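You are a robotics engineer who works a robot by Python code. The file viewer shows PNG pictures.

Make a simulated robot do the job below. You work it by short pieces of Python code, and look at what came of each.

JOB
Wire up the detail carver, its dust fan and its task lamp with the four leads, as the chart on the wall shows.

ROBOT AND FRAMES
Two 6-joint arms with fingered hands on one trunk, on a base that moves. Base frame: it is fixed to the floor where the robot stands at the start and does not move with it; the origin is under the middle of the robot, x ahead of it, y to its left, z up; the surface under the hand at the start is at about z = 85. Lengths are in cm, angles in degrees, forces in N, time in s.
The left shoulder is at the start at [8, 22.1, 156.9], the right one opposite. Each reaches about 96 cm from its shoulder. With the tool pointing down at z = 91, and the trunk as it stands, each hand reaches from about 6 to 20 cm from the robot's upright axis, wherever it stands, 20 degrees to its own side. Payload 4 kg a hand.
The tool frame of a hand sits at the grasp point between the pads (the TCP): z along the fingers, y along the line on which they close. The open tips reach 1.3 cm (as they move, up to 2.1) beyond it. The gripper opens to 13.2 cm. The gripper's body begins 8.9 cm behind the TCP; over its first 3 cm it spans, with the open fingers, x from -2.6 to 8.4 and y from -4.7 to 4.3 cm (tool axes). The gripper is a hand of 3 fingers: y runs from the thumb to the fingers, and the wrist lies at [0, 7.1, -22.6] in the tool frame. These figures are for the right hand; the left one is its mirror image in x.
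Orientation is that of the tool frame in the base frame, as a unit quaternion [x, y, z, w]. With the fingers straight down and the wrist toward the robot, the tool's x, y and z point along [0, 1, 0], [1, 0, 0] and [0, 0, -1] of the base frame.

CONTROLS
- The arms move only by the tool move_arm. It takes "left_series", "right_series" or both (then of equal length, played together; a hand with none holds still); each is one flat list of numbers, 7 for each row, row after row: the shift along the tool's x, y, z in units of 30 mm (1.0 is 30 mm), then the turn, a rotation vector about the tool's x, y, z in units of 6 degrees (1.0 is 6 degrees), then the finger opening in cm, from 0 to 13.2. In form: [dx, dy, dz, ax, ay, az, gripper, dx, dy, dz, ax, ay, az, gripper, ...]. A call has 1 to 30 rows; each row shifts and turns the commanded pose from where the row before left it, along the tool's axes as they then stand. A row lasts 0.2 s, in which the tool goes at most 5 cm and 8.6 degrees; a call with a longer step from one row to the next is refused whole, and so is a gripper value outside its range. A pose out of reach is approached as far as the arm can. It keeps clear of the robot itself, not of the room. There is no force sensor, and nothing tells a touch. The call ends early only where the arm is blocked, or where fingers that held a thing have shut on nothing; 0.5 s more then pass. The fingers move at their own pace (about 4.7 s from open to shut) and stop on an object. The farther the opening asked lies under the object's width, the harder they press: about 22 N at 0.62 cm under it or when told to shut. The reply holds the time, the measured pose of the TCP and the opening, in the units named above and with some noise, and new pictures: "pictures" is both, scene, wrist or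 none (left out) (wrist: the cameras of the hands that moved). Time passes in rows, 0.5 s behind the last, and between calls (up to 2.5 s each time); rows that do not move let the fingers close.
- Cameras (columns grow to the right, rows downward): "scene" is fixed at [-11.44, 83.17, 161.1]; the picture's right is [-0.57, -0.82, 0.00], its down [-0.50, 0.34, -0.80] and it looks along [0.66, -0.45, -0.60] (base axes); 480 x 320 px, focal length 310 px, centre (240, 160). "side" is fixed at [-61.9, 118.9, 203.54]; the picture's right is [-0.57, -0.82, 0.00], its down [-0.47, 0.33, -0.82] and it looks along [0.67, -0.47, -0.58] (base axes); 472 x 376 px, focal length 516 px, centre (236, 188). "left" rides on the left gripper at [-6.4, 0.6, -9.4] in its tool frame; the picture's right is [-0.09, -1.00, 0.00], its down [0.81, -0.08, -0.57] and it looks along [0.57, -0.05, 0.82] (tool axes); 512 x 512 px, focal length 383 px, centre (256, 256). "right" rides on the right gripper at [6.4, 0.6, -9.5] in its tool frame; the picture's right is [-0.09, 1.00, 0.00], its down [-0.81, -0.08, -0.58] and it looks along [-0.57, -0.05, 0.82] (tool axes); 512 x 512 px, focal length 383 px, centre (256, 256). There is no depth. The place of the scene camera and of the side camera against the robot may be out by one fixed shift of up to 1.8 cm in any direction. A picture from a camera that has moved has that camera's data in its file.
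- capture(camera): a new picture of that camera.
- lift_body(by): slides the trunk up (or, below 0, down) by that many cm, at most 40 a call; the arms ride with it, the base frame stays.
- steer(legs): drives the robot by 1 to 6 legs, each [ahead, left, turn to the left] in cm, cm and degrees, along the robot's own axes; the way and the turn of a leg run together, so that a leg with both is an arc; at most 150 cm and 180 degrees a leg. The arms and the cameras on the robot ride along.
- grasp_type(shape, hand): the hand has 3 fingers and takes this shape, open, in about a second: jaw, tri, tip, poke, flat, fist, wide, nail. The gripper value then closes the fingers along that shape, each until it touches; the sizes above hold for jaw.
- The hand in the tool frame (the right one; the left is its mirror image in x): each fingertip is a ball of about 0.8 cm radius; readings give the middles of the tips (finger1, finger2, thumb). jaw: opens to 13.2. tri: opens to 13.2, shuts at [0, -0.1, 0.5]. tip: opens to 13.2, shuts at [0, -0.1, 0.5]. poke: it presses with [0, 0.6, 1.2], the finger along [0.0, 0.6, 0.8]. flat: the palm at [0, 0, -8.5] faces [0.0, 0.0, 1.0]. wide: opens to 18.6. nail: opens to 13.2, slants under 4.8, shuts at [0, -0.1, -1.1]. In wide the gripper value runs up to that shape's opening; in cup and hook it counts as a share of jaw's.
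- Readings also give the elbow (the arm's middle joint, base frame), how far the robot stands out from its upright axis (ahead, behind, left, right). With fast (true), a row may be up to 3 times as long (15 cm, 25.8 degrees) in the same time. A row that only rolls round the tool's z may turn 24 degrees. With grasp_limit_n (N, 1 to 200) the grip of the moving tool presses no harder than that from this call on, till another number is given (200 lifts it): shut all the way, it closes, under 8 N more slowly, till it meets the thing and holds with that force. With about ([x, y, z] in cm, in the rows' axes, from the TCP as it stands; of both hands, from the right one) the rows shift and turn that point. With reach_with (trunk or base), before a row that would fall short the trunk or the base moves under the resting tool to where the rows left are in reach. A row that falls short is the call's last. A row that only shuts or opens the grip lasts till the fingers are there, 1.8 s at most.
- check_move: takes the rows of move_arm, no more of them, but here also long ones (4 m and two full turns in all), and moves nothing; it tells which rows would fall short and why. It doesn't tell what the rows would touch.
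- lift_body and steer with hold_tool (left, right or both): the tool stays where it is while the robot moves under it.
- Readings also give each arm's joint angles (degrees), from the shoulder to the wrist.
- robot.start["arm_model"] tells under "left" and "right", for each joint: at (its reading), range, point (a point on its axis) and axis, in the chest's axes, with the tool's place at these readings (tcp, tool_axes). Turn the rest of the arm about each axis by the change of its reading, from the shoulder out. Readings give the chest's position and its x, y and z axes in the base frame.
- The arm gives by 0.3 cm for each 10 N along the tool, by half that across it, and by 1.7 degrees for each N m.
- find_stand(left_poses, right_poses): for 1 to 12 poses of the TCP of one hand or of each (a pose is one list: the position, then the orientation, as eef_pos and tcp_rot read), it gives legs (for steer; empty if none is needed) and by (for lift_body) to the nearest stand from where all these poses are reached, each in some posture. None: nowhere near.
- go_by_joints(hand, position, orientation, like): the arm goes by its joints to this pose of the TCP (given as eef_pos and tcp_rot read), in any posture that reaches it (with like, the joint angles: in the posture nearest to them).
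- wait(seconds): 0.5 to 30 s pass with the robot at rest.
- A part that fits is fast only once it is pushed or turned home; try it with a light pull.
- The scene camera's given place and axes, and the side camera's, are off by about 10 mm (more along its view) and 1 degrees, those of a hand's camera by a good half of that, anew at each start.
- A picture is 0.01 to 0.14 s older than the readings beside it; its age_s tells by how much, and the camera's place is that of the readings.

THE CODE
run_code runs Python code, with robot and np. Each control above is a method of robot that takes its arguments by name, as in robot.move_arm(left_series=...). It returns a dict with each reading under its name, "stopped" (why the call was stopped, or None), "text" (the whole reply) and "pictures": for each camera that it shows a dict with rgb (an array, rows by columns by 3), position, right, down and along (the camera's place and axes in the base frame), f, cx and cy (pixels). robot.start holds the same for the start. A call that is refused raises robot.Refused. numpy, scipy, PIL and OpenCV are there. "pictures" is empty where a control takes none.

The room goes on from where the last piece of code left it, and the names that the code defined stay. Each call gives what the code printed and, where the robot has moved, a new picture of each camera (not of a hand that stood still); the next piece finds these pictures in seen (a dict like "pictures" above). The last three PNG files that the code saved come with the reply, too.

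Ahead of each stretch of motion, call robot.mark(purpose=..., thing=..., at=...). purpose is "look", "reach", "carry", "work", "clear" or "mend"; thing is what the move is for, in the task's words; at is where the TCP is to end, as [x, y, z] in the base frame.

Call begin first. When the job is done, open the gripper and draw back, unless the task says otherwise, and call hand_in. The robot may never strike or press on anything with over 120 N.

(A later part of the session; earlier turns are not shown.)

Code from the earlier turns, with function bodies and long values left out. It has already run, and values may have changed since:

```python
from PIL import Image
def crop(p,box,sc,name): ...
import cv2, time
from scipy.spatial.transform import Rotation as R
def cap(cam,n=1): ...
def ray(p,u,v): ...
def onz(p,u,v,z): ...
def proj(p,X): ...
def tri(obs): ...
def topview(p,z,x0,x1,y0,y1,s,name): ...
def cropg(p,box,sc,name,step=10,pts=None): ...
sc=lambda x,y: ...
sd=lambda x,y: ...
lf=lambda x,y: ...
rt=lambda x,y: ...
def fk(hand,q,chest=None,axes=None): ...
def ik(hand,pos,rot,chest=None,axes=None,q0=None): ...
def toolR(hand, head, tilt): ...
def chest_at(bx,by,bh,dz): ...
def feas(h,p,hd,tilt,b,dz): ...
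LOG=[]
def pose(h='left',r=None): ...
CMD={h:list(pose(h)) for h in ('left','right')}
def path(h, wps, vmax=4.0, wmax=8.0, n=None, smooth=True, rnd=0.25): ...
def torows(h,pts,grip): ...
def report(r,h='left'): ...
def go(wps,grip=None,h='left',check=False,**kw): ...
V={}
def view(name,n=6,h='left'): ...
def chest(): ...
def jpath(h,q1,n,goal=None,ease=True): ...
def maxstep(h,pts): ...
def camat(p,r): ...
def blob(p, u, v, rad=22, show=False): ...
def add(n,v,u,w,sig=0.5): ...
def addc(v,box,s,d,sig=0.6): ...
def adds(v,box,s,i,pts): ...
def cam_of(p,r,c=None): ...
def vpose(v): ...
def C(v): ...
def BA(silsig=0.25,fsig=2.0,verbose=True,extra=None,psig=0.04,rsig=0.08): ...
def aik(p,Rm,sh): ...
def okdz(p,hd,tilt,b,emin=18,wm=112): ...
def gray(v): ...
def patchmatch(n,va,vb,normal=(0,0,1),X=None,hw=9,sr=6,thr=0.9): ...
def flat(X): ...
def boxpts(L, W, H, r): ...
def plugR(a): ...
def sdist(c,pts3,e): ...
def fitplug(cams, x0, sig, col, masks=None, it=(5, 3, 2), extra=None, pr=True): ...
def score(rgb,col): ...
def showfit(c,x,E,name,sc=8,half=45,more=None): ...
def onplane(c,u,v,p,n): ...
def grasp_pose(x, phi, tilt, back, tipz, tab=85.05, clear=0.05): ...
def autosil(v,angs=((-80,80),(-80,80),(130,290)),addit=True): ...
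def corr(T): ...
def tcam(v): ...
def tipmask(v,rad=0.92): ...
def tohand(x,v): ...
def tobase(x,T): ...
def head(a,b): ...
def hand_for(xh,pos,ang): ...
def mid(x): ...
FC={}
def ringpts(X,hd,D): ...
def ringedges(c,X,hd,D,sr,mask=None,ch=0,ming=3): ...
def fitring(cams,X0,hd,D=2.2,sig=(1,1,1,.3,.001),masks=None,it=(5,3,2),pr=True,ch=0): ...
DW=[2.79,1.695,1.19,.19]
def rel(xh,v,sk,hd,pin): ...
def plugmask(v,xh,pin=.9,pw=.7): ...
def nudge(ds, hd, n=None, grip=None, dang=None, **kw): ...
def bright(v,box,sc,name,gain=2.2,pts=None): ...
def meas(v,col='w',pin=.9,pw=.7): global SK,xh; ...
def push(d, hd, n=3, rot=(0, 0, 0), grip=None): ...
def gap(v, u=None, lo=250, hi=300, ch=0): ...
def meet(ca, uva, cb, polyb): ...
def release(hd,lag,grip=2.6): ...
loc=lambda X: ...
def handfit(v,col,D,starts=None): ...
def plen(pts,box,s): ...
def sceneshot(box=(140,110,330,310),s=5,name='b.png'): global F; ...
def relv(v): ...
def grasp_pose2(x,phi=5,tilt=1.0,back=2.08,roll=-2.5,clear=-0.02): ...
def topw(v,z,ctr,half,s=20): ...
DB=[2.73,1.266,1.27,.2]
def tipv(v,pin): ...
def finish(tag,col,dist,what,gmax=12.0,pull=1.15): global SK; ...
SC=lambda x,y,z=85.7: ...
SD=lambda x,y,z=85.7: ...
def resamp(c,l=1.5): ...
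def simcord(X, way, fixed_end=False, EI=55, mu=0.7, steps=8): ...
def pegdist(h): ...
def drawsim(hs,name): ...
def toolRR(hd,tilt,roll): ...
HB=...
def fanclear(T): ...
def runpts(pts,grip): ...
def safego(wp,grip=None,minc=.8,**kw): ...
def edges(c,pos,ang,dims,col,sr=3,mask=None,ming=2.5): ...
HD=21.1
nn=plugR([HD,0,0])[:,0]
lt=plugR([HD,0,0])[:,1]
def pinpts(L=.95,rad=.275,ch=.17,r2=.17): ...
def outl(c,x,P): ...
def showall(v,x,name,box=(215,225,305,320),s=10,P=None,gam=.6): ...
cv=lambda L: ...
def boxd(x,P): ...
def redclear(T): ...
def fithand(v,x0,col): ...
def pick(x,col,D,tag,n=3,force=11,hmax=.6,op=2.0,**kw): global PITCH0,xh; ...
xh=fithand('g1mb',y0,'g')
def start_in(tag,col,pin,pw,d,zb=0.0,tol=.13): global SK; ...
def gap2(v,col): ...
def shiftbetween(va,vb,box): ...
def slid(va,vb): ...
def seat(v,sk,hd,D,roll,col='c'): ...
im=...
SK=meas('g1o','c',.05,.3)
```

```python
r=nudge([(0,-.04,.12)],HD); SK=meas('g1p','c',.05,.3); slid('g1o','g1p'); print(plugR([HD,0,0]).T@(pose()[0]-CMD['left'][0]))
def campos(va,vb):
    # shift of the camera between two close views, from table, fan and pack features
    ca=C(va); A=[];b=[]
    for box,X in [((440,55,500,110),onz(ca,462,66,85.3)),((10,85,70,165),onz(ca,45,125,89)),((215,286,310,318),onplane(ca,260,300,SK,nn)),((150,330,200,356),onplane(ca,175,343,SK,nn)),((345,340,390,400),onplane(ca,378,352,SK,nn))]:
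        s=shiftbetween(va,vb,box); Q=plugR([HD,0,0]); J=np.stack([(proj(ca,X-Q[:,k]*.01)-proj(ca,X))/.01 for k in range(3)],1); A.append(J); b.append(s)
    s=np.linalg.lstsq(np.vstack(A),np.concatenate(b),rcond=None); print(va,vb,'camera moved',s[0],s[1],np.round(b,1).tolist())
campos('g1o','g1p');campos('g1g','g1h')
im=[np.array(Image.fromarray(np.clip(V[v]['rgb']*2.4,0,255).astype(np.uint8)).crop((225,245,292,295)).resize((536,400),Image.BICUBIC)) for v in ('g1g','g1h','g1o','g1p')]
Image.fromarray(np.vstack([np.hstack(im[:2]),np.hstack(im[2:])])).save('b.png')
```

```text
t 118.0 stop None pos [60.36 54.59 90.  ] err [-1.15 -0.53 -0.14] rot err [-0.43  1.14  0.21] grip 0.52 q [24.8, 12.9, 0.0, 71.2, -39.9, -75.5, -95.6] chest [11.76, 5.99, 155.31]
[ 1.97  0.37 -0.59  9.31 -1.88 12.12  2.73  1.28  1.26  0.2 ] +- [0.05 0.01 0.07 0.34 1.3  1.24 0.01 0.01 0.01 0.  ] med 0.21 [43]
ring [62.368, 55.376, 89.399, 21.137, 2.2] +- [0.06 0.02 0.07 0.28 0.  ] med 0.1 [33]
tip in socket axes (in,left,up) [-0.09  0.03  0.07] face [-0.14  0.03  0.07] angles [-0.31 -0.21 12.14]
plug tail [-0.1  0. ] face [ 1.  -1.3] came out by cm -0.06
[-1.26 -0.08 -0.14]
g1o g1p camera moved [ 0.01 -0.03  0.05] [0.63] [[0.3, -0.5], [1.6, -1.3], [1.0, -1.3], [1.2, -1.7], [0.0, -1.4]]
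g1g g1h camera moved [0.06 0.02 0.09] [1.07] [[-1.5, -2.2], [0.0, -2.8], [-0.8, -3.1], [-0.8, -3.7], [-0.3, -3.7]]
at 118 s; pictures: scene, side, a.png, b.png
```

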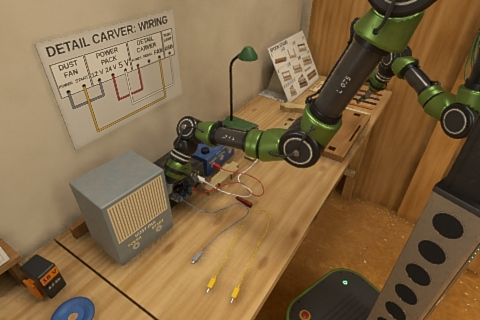

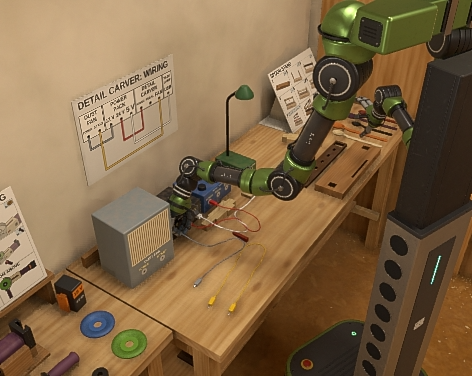

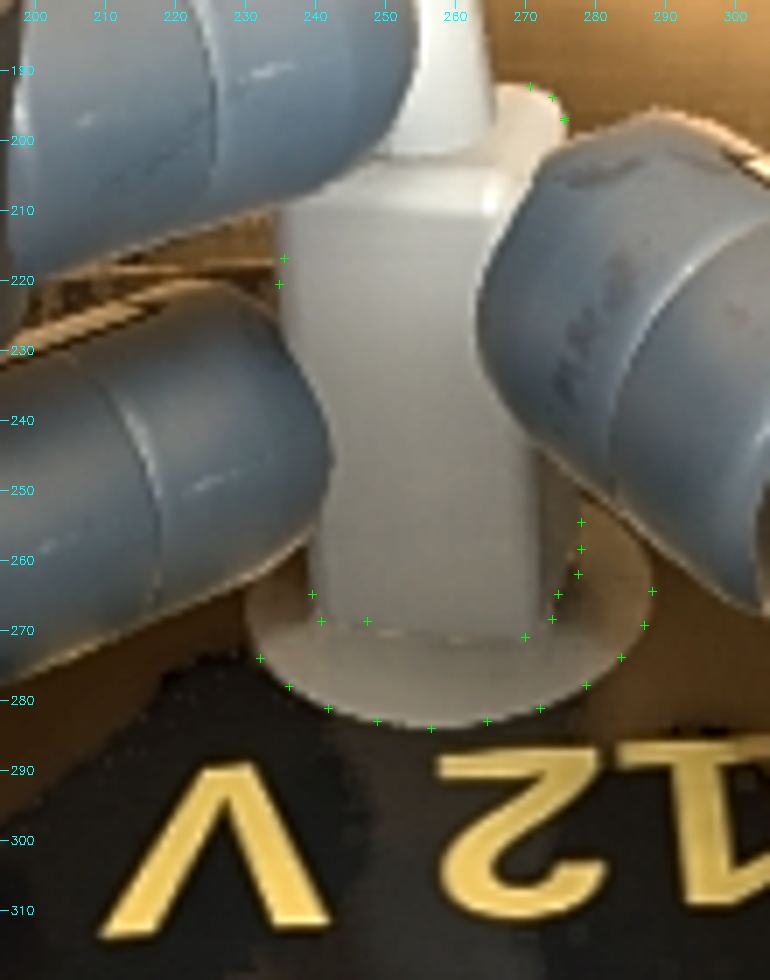

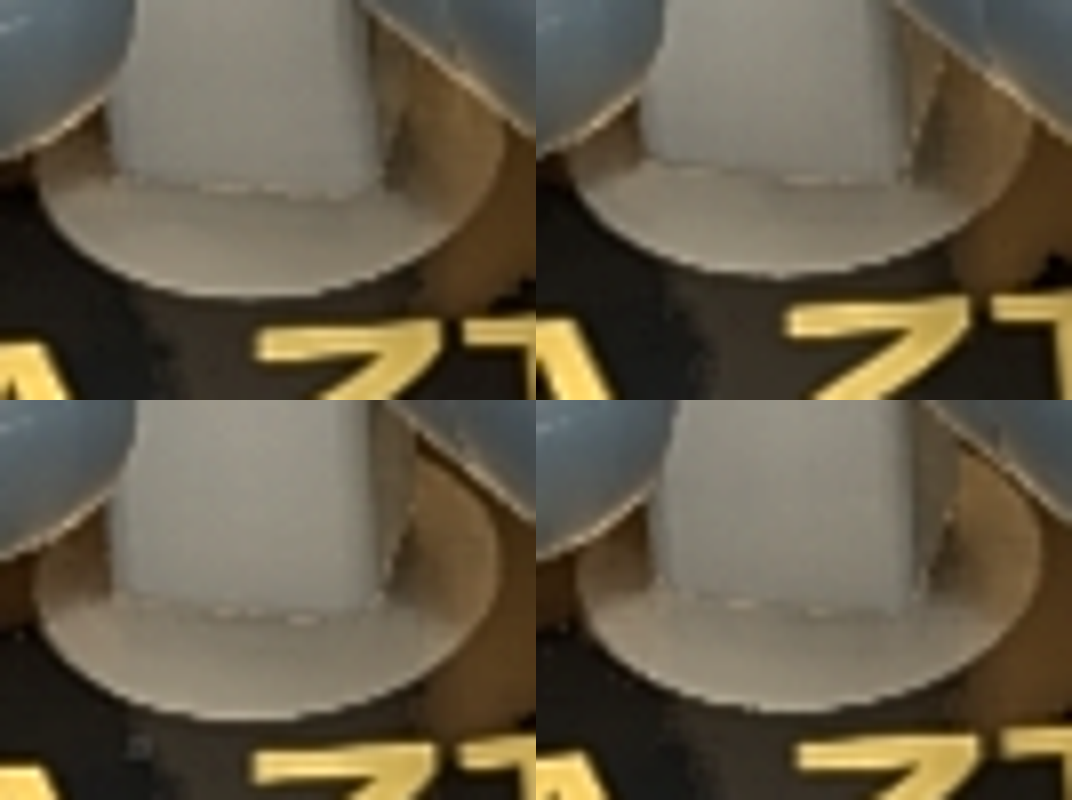

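```python
def Lg(t): return min(LOG,key=lambda l:abs(l['clock']-t))
def inchest(l): return np.array(l['chest axes'])@(np.array(l['left_eef_pos'])-l['chest position'])
for a,b,nm,cm in ((115.5,117.6,'12V second',1.3),(114.1,113.0,'12V first',1.6),(68.9,68.1,'24V',1.35),(31.0,30.1,'lamp',1.12),(90.4,89.6,'cPOW',1.15)):
    A,B=Lg(a),Lg(b); dj=fk('left',B['left_joint angles'],[0,0,0],np.eye(3))[0]-fk('left',A['left_joint angles'],[0,0,0],np.eye(3))[0]
    print(nm,'asked',cm,'tcp in chest',round((inchest(B)-inchest(A))@nn,2),'by joints',round(dj@nn,2),'world',round((np.array(B['left_eef_pos'])-A['left_eef_pos'])@nn,2),'chest turn',np.degrees(R.from_matrix(np.array(B['chest axes']).T@np.array(A['chest axes'])).as_rotvec()),A['robot x, y, heading'],B['robot x, y, heading'])
```

```text
12V second asked 1.3 tcp in chest 0.45 by joints 0.42 world 0.06 chest turn [ 0.07 -0.16  0.03] [12.08, 5.83, 0.3] [12.06, 5.82, 0.4]
12V first asked 1.6 tcp in chest 0.54 by joints 0.52 world 0.04 chest turn [ 0.1  -0.2   0.05] [12.13, 5.85, 0.3] [12.08, 5.83, 0.3]
24V asked 1.35 tcp in chest 0.56 by joints 0.45 world 0.21 chest turn [ 0.1  -0.18  0.03] [12.13, 5.85, 0.3] [12.08, 5.83, 0.3]
lamp asked 1.12 tcp in chest 0.59 by joints 0.41 world 0.19 chest turn [ 0.05 -0.17 -0.02] [12.12, 5.85, 0.3] [12.08, 5.83, 0.3]
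cPOW asked 1.15 tcp in chest 0.36 by joints 0.51 world 0.14 chest turn [ 0.08 -0.19  0.02] [12.13, 5.85, 0.3] [12.08, 5.83, 0.3]
at 118 s; pictures: none, as the robot has not moved
```

```python
robot.mark(purpose='work',thing='light pull on the grey plug in 12 V',at=pose()[0].tolist())
r=push((-1.48,0,-.04),HD,n=4); SK=meas('g1q','c',.05,.3); slid('g1p','g1q')
r=release(HD,.15,2.3); SK=meas('g1r','c',.05,.3); bright('g1r',(215,235,305,300),10,'b.png',2.2); S12=SK.copy()
sceneshot((170,170,280,280),9,'c.png')
a,b=onz(FC['scene'],170+216/9,170+816/9,85.7),onz(FC['scene'],170+291/9,170+732/9,85.7); hd=np.degrees(np.arctan2(*(a-b)[1::-1])); print(a,hd)
xg2=np.array([*(a+[-.15,.2,0]),hd+1,0,0,*DB])
```

```text
t 119.2 stop None pos [60.17 54.59 89.97] err [ 0.05  0.   -0.13] rot err [-0.2   0.01  0.1 ] grip 0.52 q [25.1, 11.3, 0.0, 73.7, -39.8, -75.1, -95.8] chest [12.18, 6.09, 155.56]
lag in socket axes [ 0.04 -0.02 -0.13]
[ 2.05  0.36 -0.58  8.11 -2.77 11.02  2.73  1.28  1.26  0.2 ] +- [0.05 0.01 0.07 0.42 1.4  1.4  0.01 0.01 0.01 0.  ] med 0.17 [39]
ring [62.267, 55.387, 89.387, 21.104, 2.2] +- [0.07 0.02 0.08 0.28 0.  ] med 0.09 [34]
tip in socket axes (in,left,up) [-0.09  0.02  0.11] face [-0.14  0.02  0.11] angles [-1.62  0.03 10.92]
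plug tail [-1.   2.8] face [-0.3  1.7] came out by cm -0.014
t 120.4 stop None pos [60.2  54.64 89.98] err [-0.06 -0.   -0.12] rot err [-0.19 -0.11  0.1 ] grip 2.48 q [25.1, 11.5, 0.0, 73.5, -39.9, -74.9, -95.7] chest [12.2, 6.12, 155.36]
[ 1.8   0.31 -0.07  8.18 -1.22  6.57  2.73  1.28  1.26  0.2 ] +- [0.04 0.01 0.05 0.18 1.2  0.67 0.01 0.01 0.01 0.  ] med 0.11 [150]
ring [62.274, 55.389, 89.379, 21.156, 2.2] +- [0.03 0.01 0.03 0.24 0.  ] med 0.09 [45]
tip in socket axes (in,left,up) [-0.32  0.05  0.62] face [-0.37  0.05  0.62] angles [-1.56  1.7   6.44]
[39.39 61.3  85.7 ] 111.51257289715146
at 120 s; pictures: scene, left, side, a.png, b.png, c.png
```

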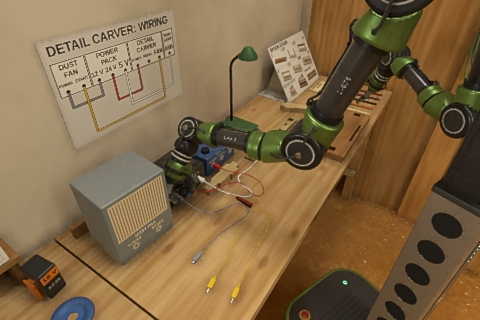

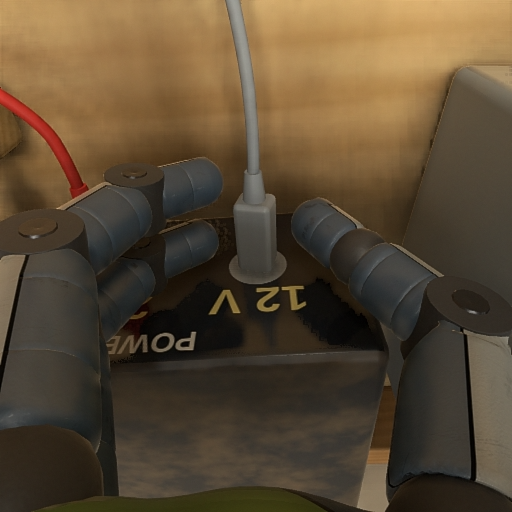

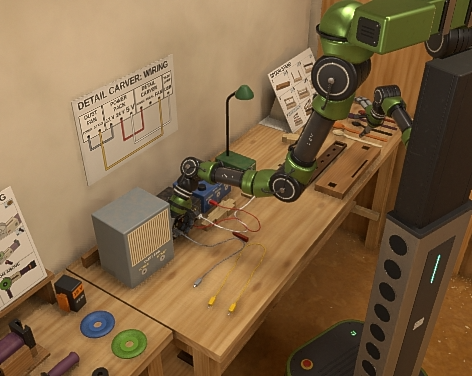

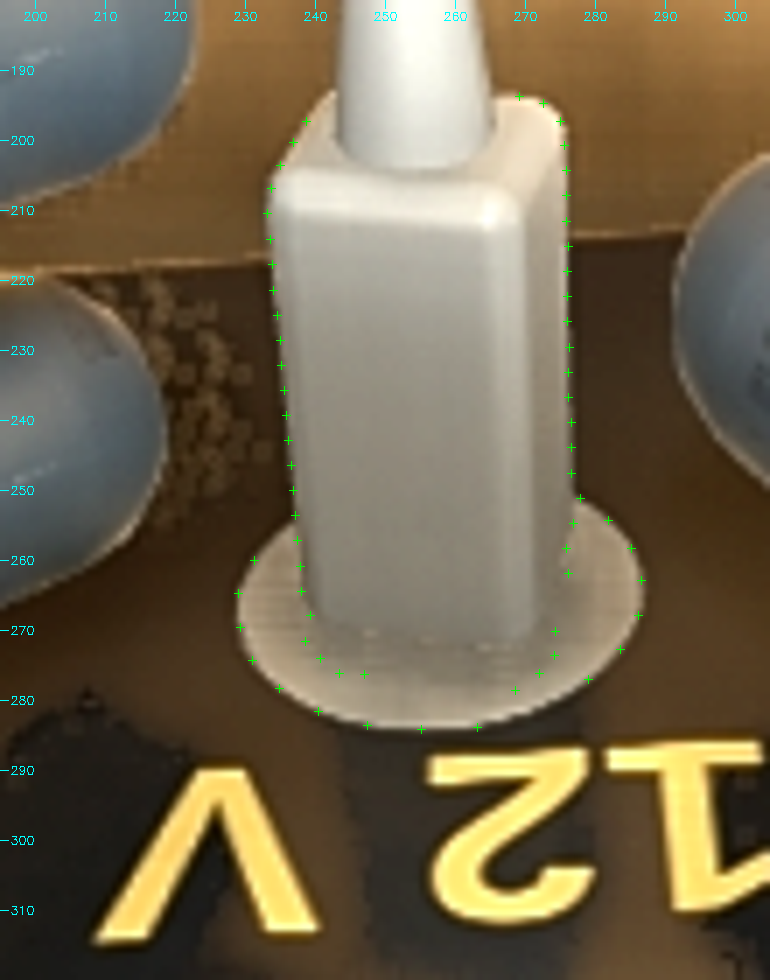

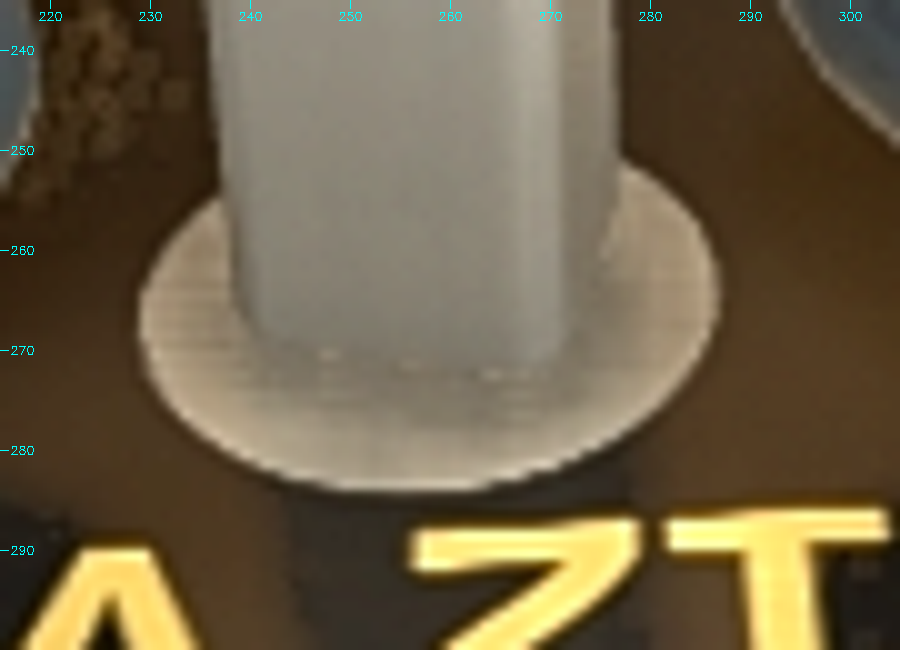

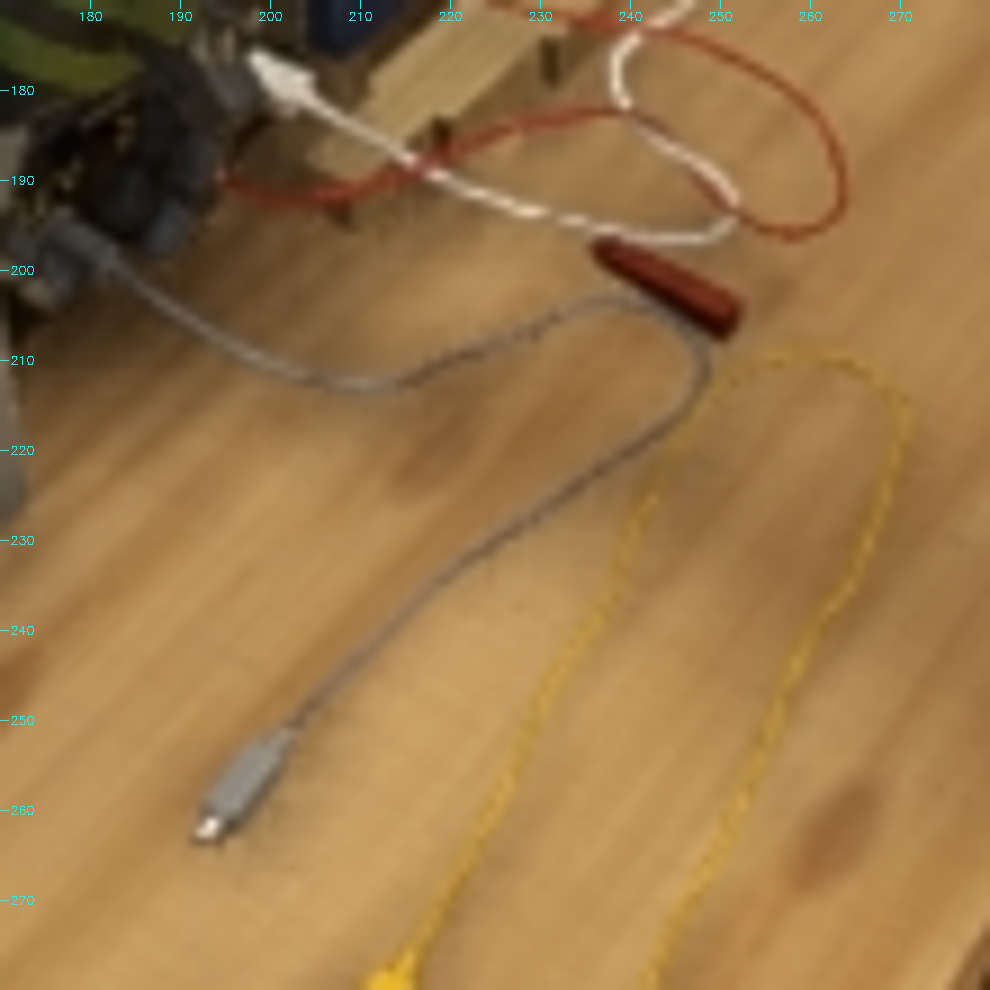

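```python
kw=dict(phi=7,tilt=5,back=2.15,roll=-4.5,clear=-.03); G=grasp_pose2(xg2,**kw)
Gp=grasp_pose2(xg2,phi=7,tilt=5,back=3,roll=-9); Gp=(Gp[0]+[0,0,2.6],Gp[1])
robot.mark(purpose='reach',thing='grey lead, second plug',at=G[0].tolist())
p0,r0=CMD['left']
r=safego([(p0+[-.2,-.1,2.6],r0),(p0-nn*5.5-lt*3.5+[0,0,3.6],toolRR(21,1,0))],2.5,minc=.5); view('g1s',12)
bright('g1s',(110,270,400,400),4,'b.png',1.5)
r=safego([((45,54,93),toolRR(70,3,-8)),Gp],2.5)
if r:
    view('g2'); xg2,E=fitplug([C('g2')],xg2,[.8,.8,.1,10,.5,.5,.01,.01,.01,.005],'g',it=(12,8,5,3,2),masks=[tipmask('g2')])
    xg2,E=fitplug([C('g2')],[*xg2[:6],*DB],[.8,.8,.1,10,.5,.5,.01,.01,.01,.005],'c',it=(3,2),masks=[tipmask('g2')]); showfit(C('g2'),xg2,E[0],'a.png',7,60)
```

```text
4 every row is in reach fan (np.float64(1.34), 5)
t 121.8 stop None pos [56.35 49.4  93.74] err [-0.04  0.    0.04] rot err [-0.1   0.17 -0.13] grip 2.63 q [20.4, 4.7, 0.0, 88.4, -40.0, -91.8, -91.2] chest [12.2, 6.11, 155.36]
12 every row is in reach fan (np.float64(5.32), 5)
t 124.7 stop None pos [40.16 58.76 89.21] err [-0.17  0.1   0.08] rot err [-0.41 -0.15  0.07] grip 2.63 q [50.1, 0.4, 0.0, 86.7, -22.3, -109.7, -35.6] chest [12.11, 6.06, 155.34]
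[ 39.1   61.8   85.67 114.03  -0.08   0.08   2.73   1.26   1.27   0.2 ] +- [0.01 0.06 0.07 0.3  0.49 0.45 0.01 0.01 0.01 0.  ] med 0.13 [96]
[ 39.12  61.71  85.79 114.     0.06  -0.17   2.73   1.27   1.27   0.2 ] +- [0.01 0.05 0.06 0.26 0.49 0.42 0.01 0.01 0.01 0.  ] med 0.25 [121]
at 125 s; pictures: scene, left, side, b.png, a.png
```

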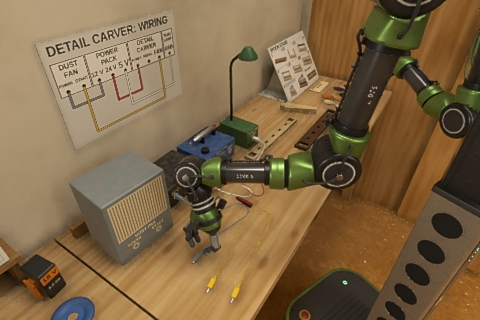

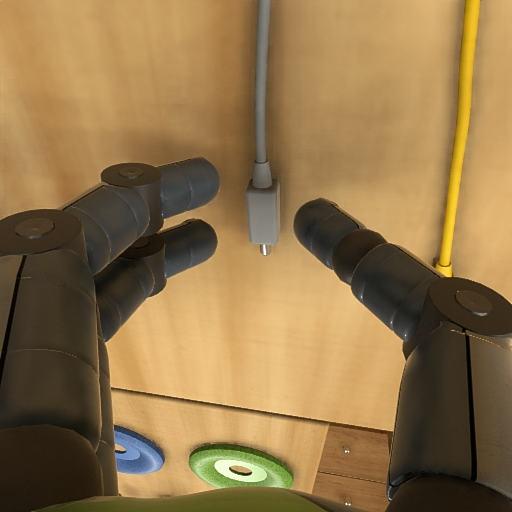

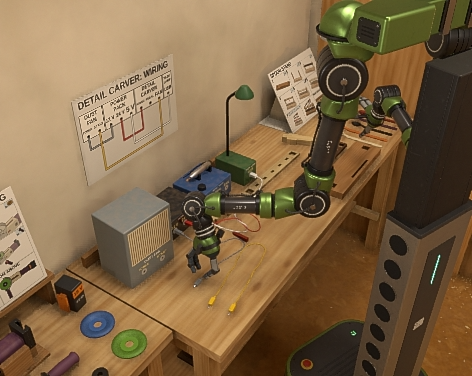

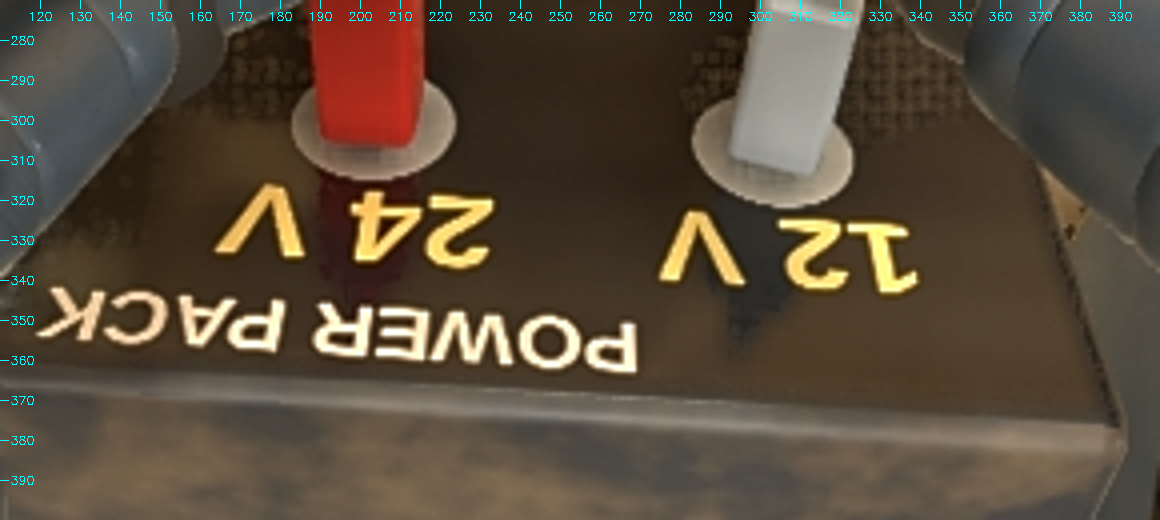

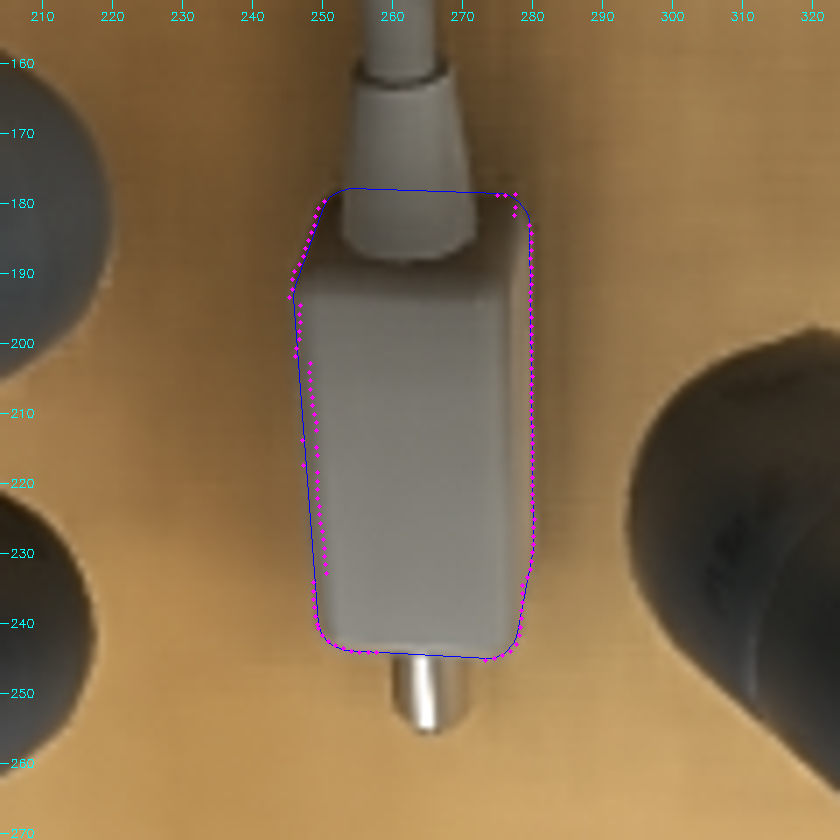

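```python
xg2[:3]=[39.11,61.76,85.72]
kw=dict(phi=7,tilt=5,back=2.12,roll=-4.5,clear=-.0); go([corr(grasp_pose2(xg2,**kw))],check=True)
y=pick(xg2,'g',DB,'g2',op=1.9,hmax=.62,**kw)
```

```text
1 every row is in reach
left fingertips at the last pose, as now bent (base frame): [[42.5, 59.1, 85.8], [41.7, 61.4, 86.0], [38.0, 59.0, 85.7]]
t 125.8 stop None pos [40.02 59.55 86.45] err [-0.09 -0.12  0.14] rot err [ 0.04  0.28 -0.15] grip 1.78 q [49.6, 5.1, 0.0, 76.1, -24.0, -108.4, -32.7] chest [12.13, 5.9, 155.39]
[ 1.98  0.26 -0.91  7.57 -5.74  5.1   2.73  1.27  1.27  0.2 ] +- [0.04 0.01 0.06 0.18 0.48 0.39 0.01 0.01 0.01 0.  ] med 0.18 [110]
[[-3.4  -1.52  0.2 ]
 [-1.04 -1.81  0.46]
 [-1.91  1.4   0.32]]
t 126.9 stop None pos [39.9  59.67 86.57] err [-0.21  0.    0.26] rot err [-0.21  0.32  0.01] grip 1.1 q [49.6, 5.0, 0.0, 76.1, -24.1, -108.5, -32.8] chest [12.01, 5.98, 155.42]
[[-1.26, 1.08, 0.52], [1.19, 1.05, 0.43], [-0.02, -1.26, 0.29]]
in hand [ 2.05  0.38 -0.93  8.1  -5.74  8.1   2.73  1.27  1.27  0.2 ] score 37.1 tips [[-3.5, -0.96, 0.2], [-1.1, -1.23, 0.57], [-1.98, 1.22, 0.28]]
at 127 s; pictures: scene, left, side, c.png
```

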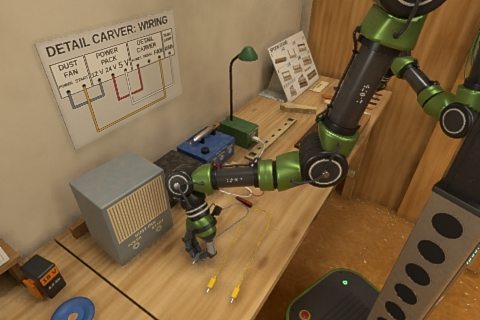

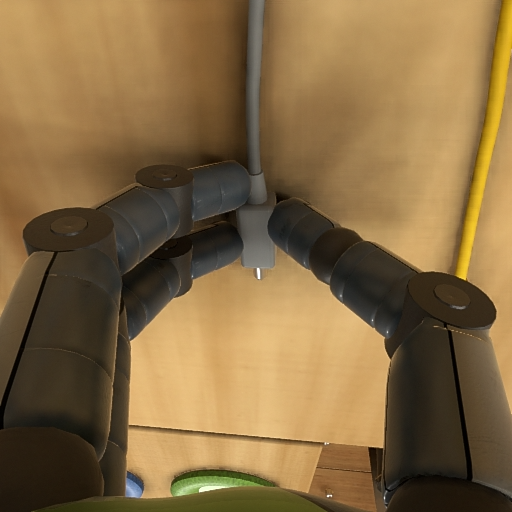

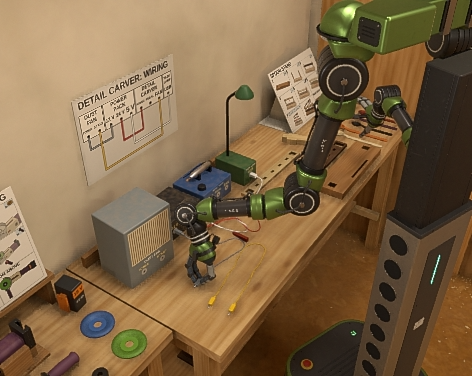

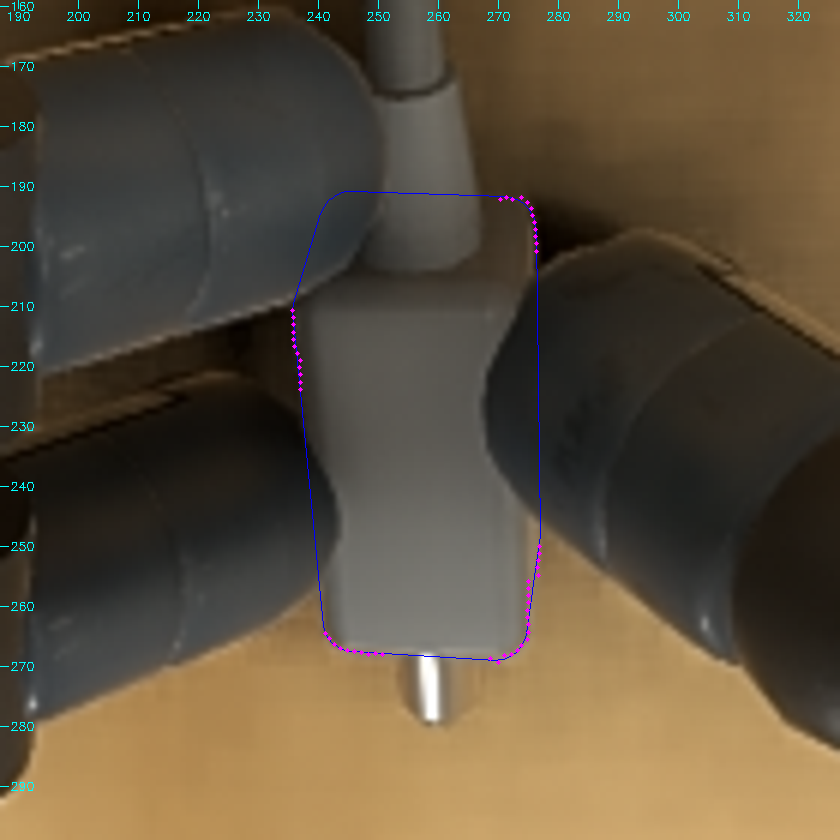

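```python
HD=15.9; nn=plugR([HD,0,0])[:,0]; lt=plugR([HD,0,0])[:,1]; SK=np.array([50.8,73.3,89.3]); HB=HB[:14]
xb=tobase(xh,pose()); ro=xh[5]
print('final',[fanclear(hand_for(xh,SK,(HD,pt,1))) for pt in (0,1.5,3)])
wp=[hand_for(xh,xb[:3]+[-.4,2,3],(xb[3]-10,0,xb[5]-5)),hand_for(xh,(41.5,70,90),(58,0,0)),hand_for(xh,SK-nn*2.0,(HD,1.5,1))]
robot.mark(purpose='carry',thing='grey lead to the dust fan POWER socket',at=hand_for(xh,SK,(HD,1.5,1))[0].tolist())
r=safego(wp,vmax=3,minc=.8)
if r: SK=meas('g2d','c',.95,.4); sceneshot((120,150,290,315),6)
```

```text
final [(np.float64(0.11), 7), (np.float64(0.34), 0), (np.float64(0.36), 0)]
14 every row is in reach fan (np.float64(2.34), 0)
t 130.3 stop None pos [46.87 71.98 89.93] err [ 0.09 -0.18 -0.04] rot err [-0.19  0.17  0.09] grip 0.95 q [57.6, 13.0, 0.0, 72.1, -19.5, -55.5, -130.0] chest [12.08, 6.1, 155.37]
[ 2.03  0.37 -0.94  8.43 -5.62  7.27  2.73  1.28  1.27  0.2 ] +- [0.05 0.01 0.07 0.26 1.28 1.   0.01 0.01 0.01 0.  ] med 0.12 [58]
ring [50.588, 73.332, 89.277, 15.973, 2.2] +- [0.03 0.01 0.03 0.25 0.  ] med 0.1 [60]
tip in socket axes (in,left,up) [-0.84 -0.28 -0.01] face [-1.79 -0.29 -0.03] angles [ 0.43  1.36 -0.02]
at 130 s; pictures: scene, left, side, a.png, b.png
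```

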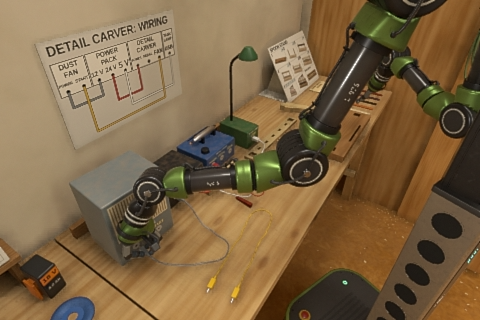

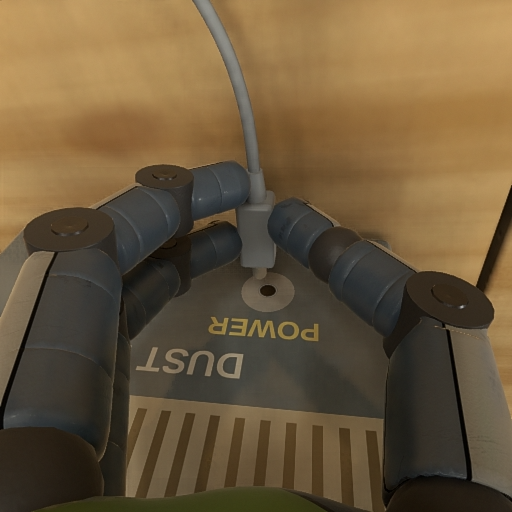

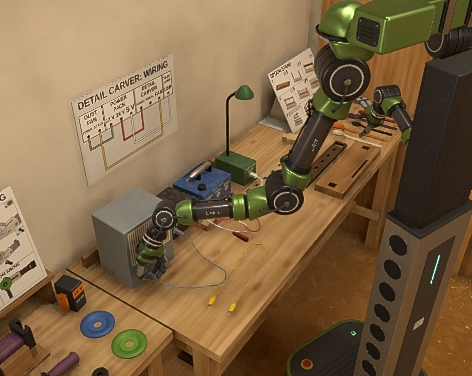

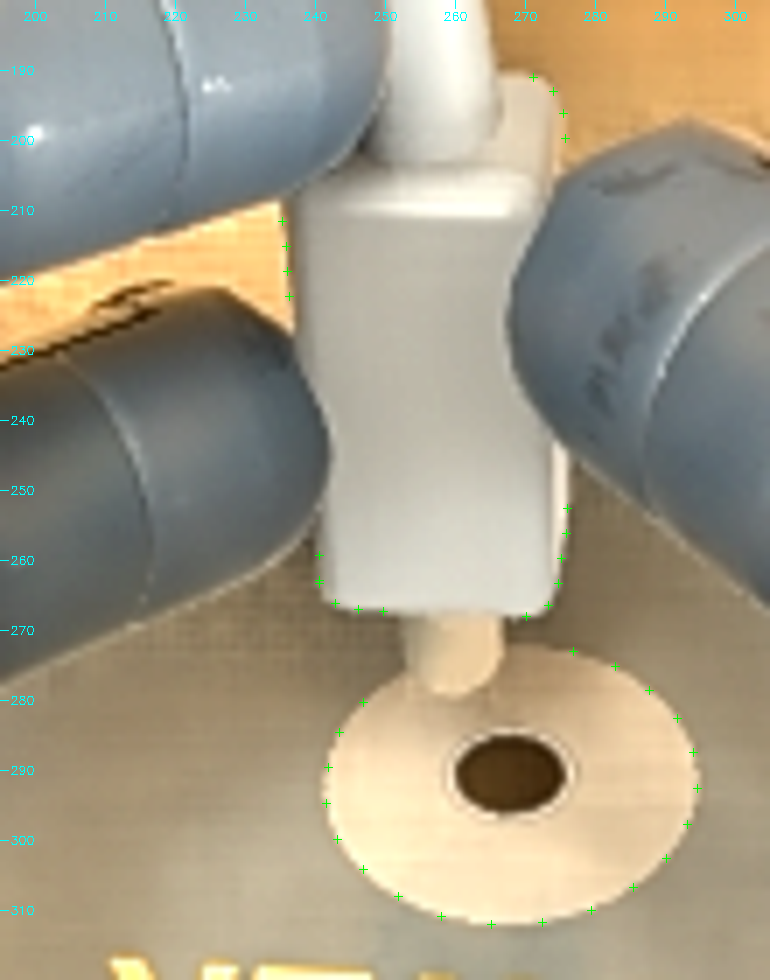

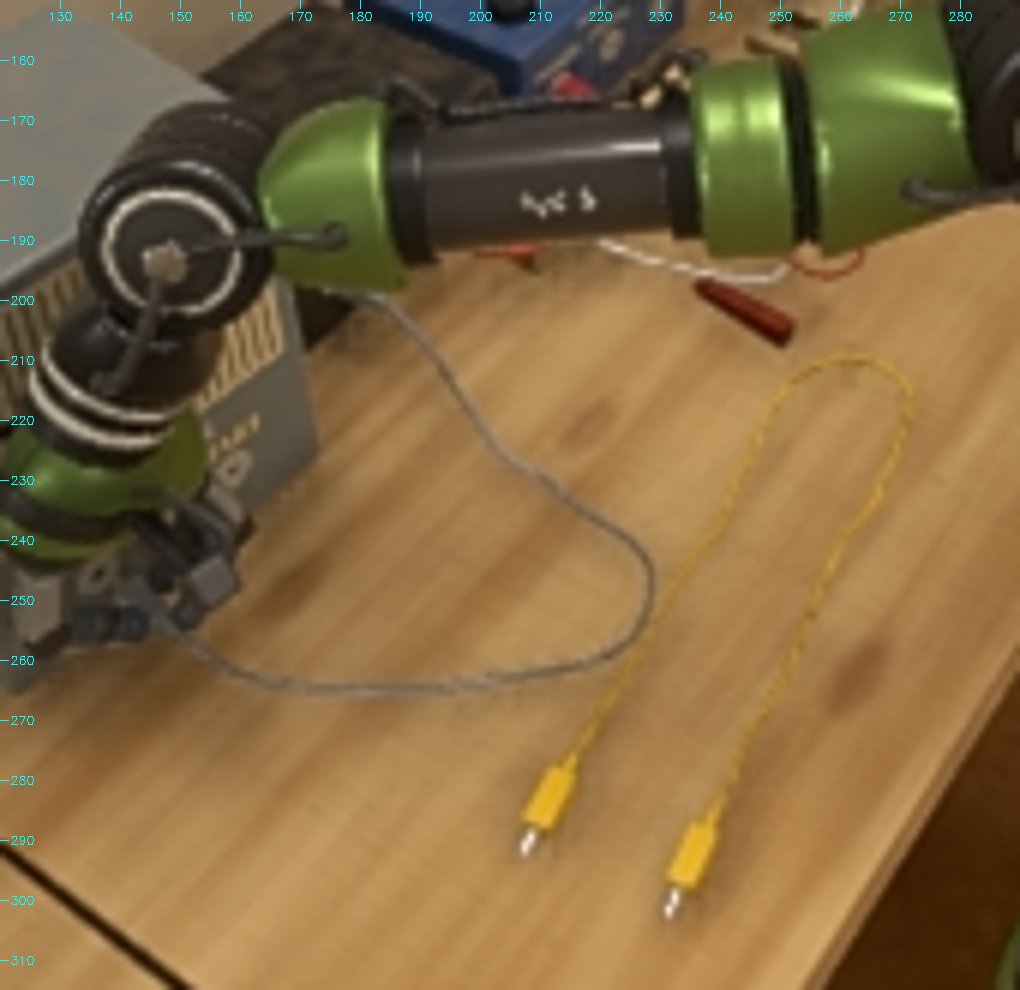

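```python
def start_in(tag,col,pin,pw,d,zb=0.0,tol=.13,rot=(0,0,0),depth=.45):
    global SK
    s=np.array([-d[0]-.3,-d[1]-pin*np.radians(rot[2]),-(d[2]-zb)+pin*np.radians(rot[1])])
    r=push(s,HD,n=2,rot=rot); SK=meas(tag+'e',col,pin,pw); d,a=tipv(tag+'e',pin); bright(tag+'e',(215,240,305,320),9,'b.png',1.6)
    if abs(d[1])<tol and abs(d[2]-zb)<tol:
        dz=-(d[2]-zb)*.6
        r=nudge([(.08,-d[1],dz),(.28,-d[1],dz),(.5,-d[1],dz),(-d[0]+depth,-d[1],dz)],HD); SK=meas(tag+'f',col,pin,pw)
    else: print('NOT STARTED')
robot.mark(purpose='work',thing='push the grey plug into the fan POWER socket',at=hand_for(xh,SK,(HD,2,1))[0].tolist())
start_in('g2','c',.95,.4,np.array([-.84,-.28,-.01]),rot=(0,-.8,-.4))
```

```text
t 131.0 stop None pos [47.3  72.76 89.79] err [ 0.09  0.17 -0.14] rot err [-0.22  0.23  0.08] grip 0.95 q [58.0, 13.9, 0.0, 70.5, -18.7, -54.2, -130.5] chest [12.09, 6.12, 155.37]
lag in socket axes [ 0.14  0.13 -0.14]
[ 2.02  0.37 -0.94  8.37 -5.7   7.1   2.73  1.28  1.27  0.2 ] +- [0.05 0.01 0.07 0.25 1.26 0.95 0.01 0.01 0.01 0.  ] med 0.1 [58]
ring [50.674, 73.539, 89.276, 15.978, 2.2] +- [0.03 0.   0.03 0.25 0.  ] med 0.09 [54]
tip in socket axes (in,left,up) [-0.35  0.15 -0.11] face [-1.3   0.15 -0.14] angles [-0.04  2.02 -0.19]
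NOT STARTED
at 131 s; pictures: scene, left, side, a.png, b.png
```

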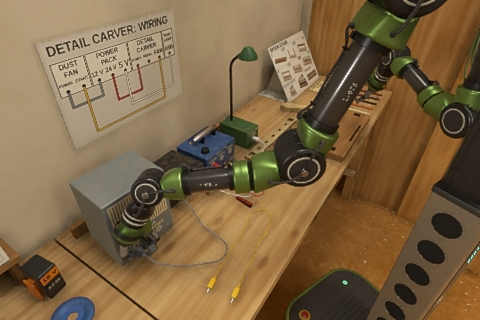

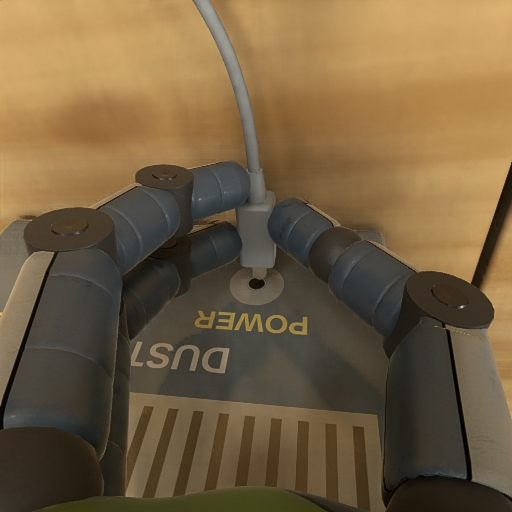

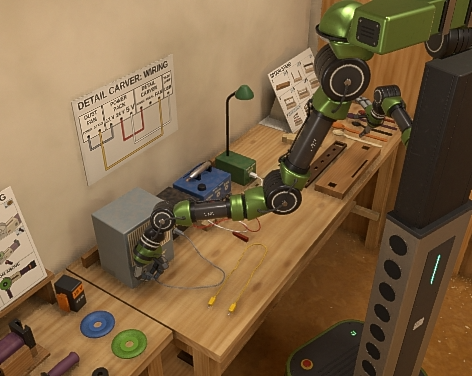

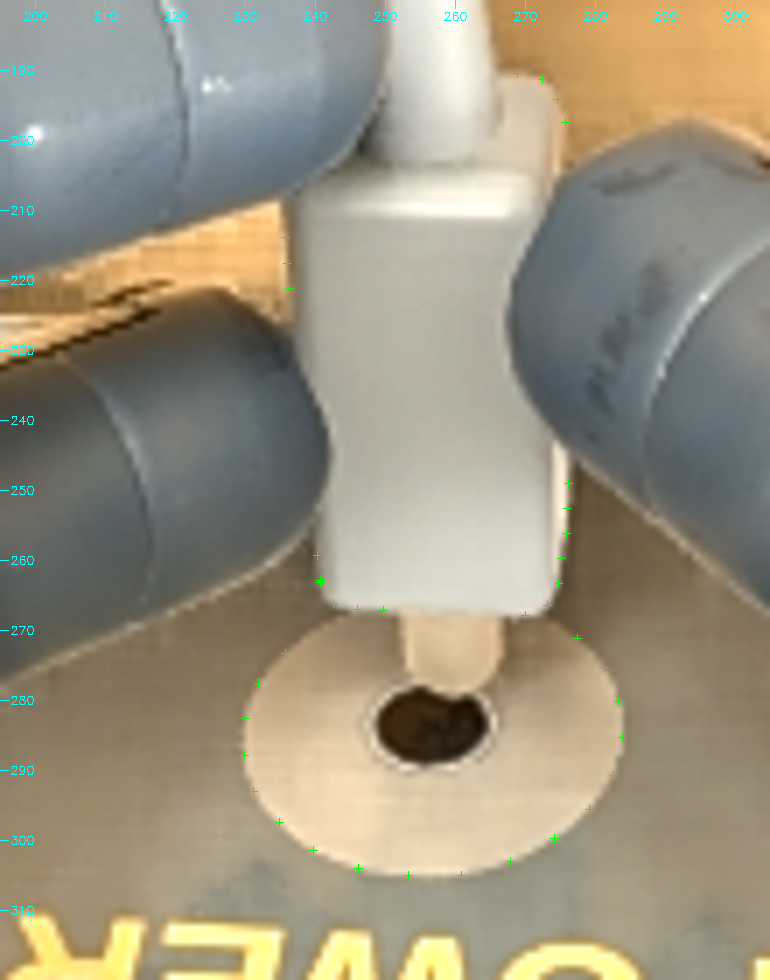

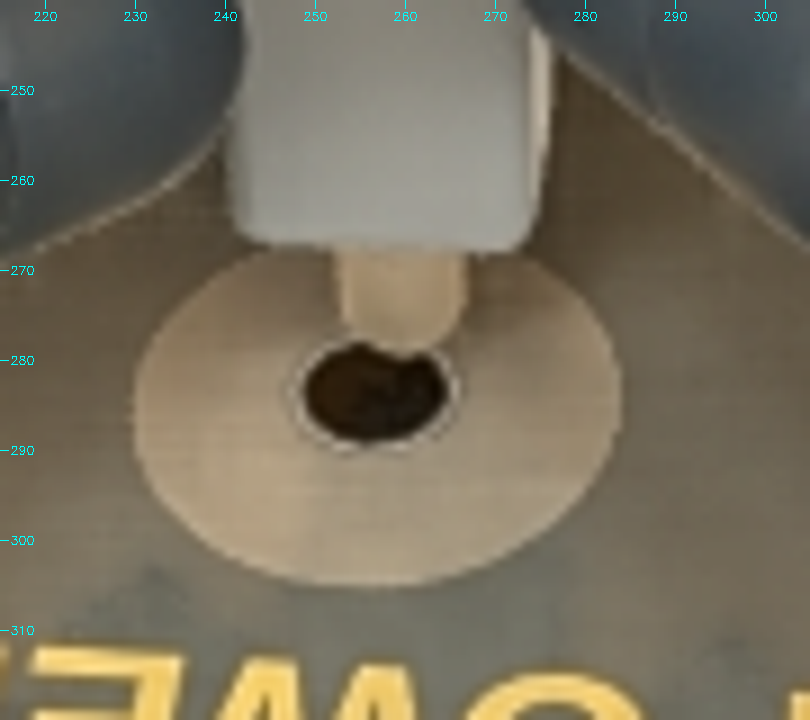

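```python
r=nudge([(.08,-.12,.09),(.28,-.12,.09),(.5,-.12,.09),(.72,-.12,.09)],HD); SK=meas('g2f','c',.95,.4); print(plugR([HD,0,0]).T@(pose()[0]-CMD['left'][0]))
```

```text
t 132.4 stop None pos [47.8  72.57 89.91] err [-0.13 -0.1  -0.11] rot err [-0.34  0.35  0.06] grip 0.97 q [57.2, 14.5, 0.0, 69.7, -19.3, -54.4, -129.6] chest [11.93, 6.15, 155.3]
[ 1.96  0.37 -0.82  9.06 -4.56  7.32  2.73  1.27  1.27  0.2 ] +- [0.05 0.01 0.06 0.27 1.29 1.   0.01 0.01 0.01 0.  ] med 0.13 [55]
ring [50.612, 73.353, 89.32, 15.938, 2.2] +- [0.03 0.01 0.03 0.25 0.  ] med 0.09 [52]
tip in socket axes (in,left,up) [0.11 0.03 0.08] face [-0.84  0.02  0.03] angles [ 0.76  2.92 -0.15]
[-0.15 -0.07 -0.11]
at 132 s; pictures: scene, left, side, a.png
```

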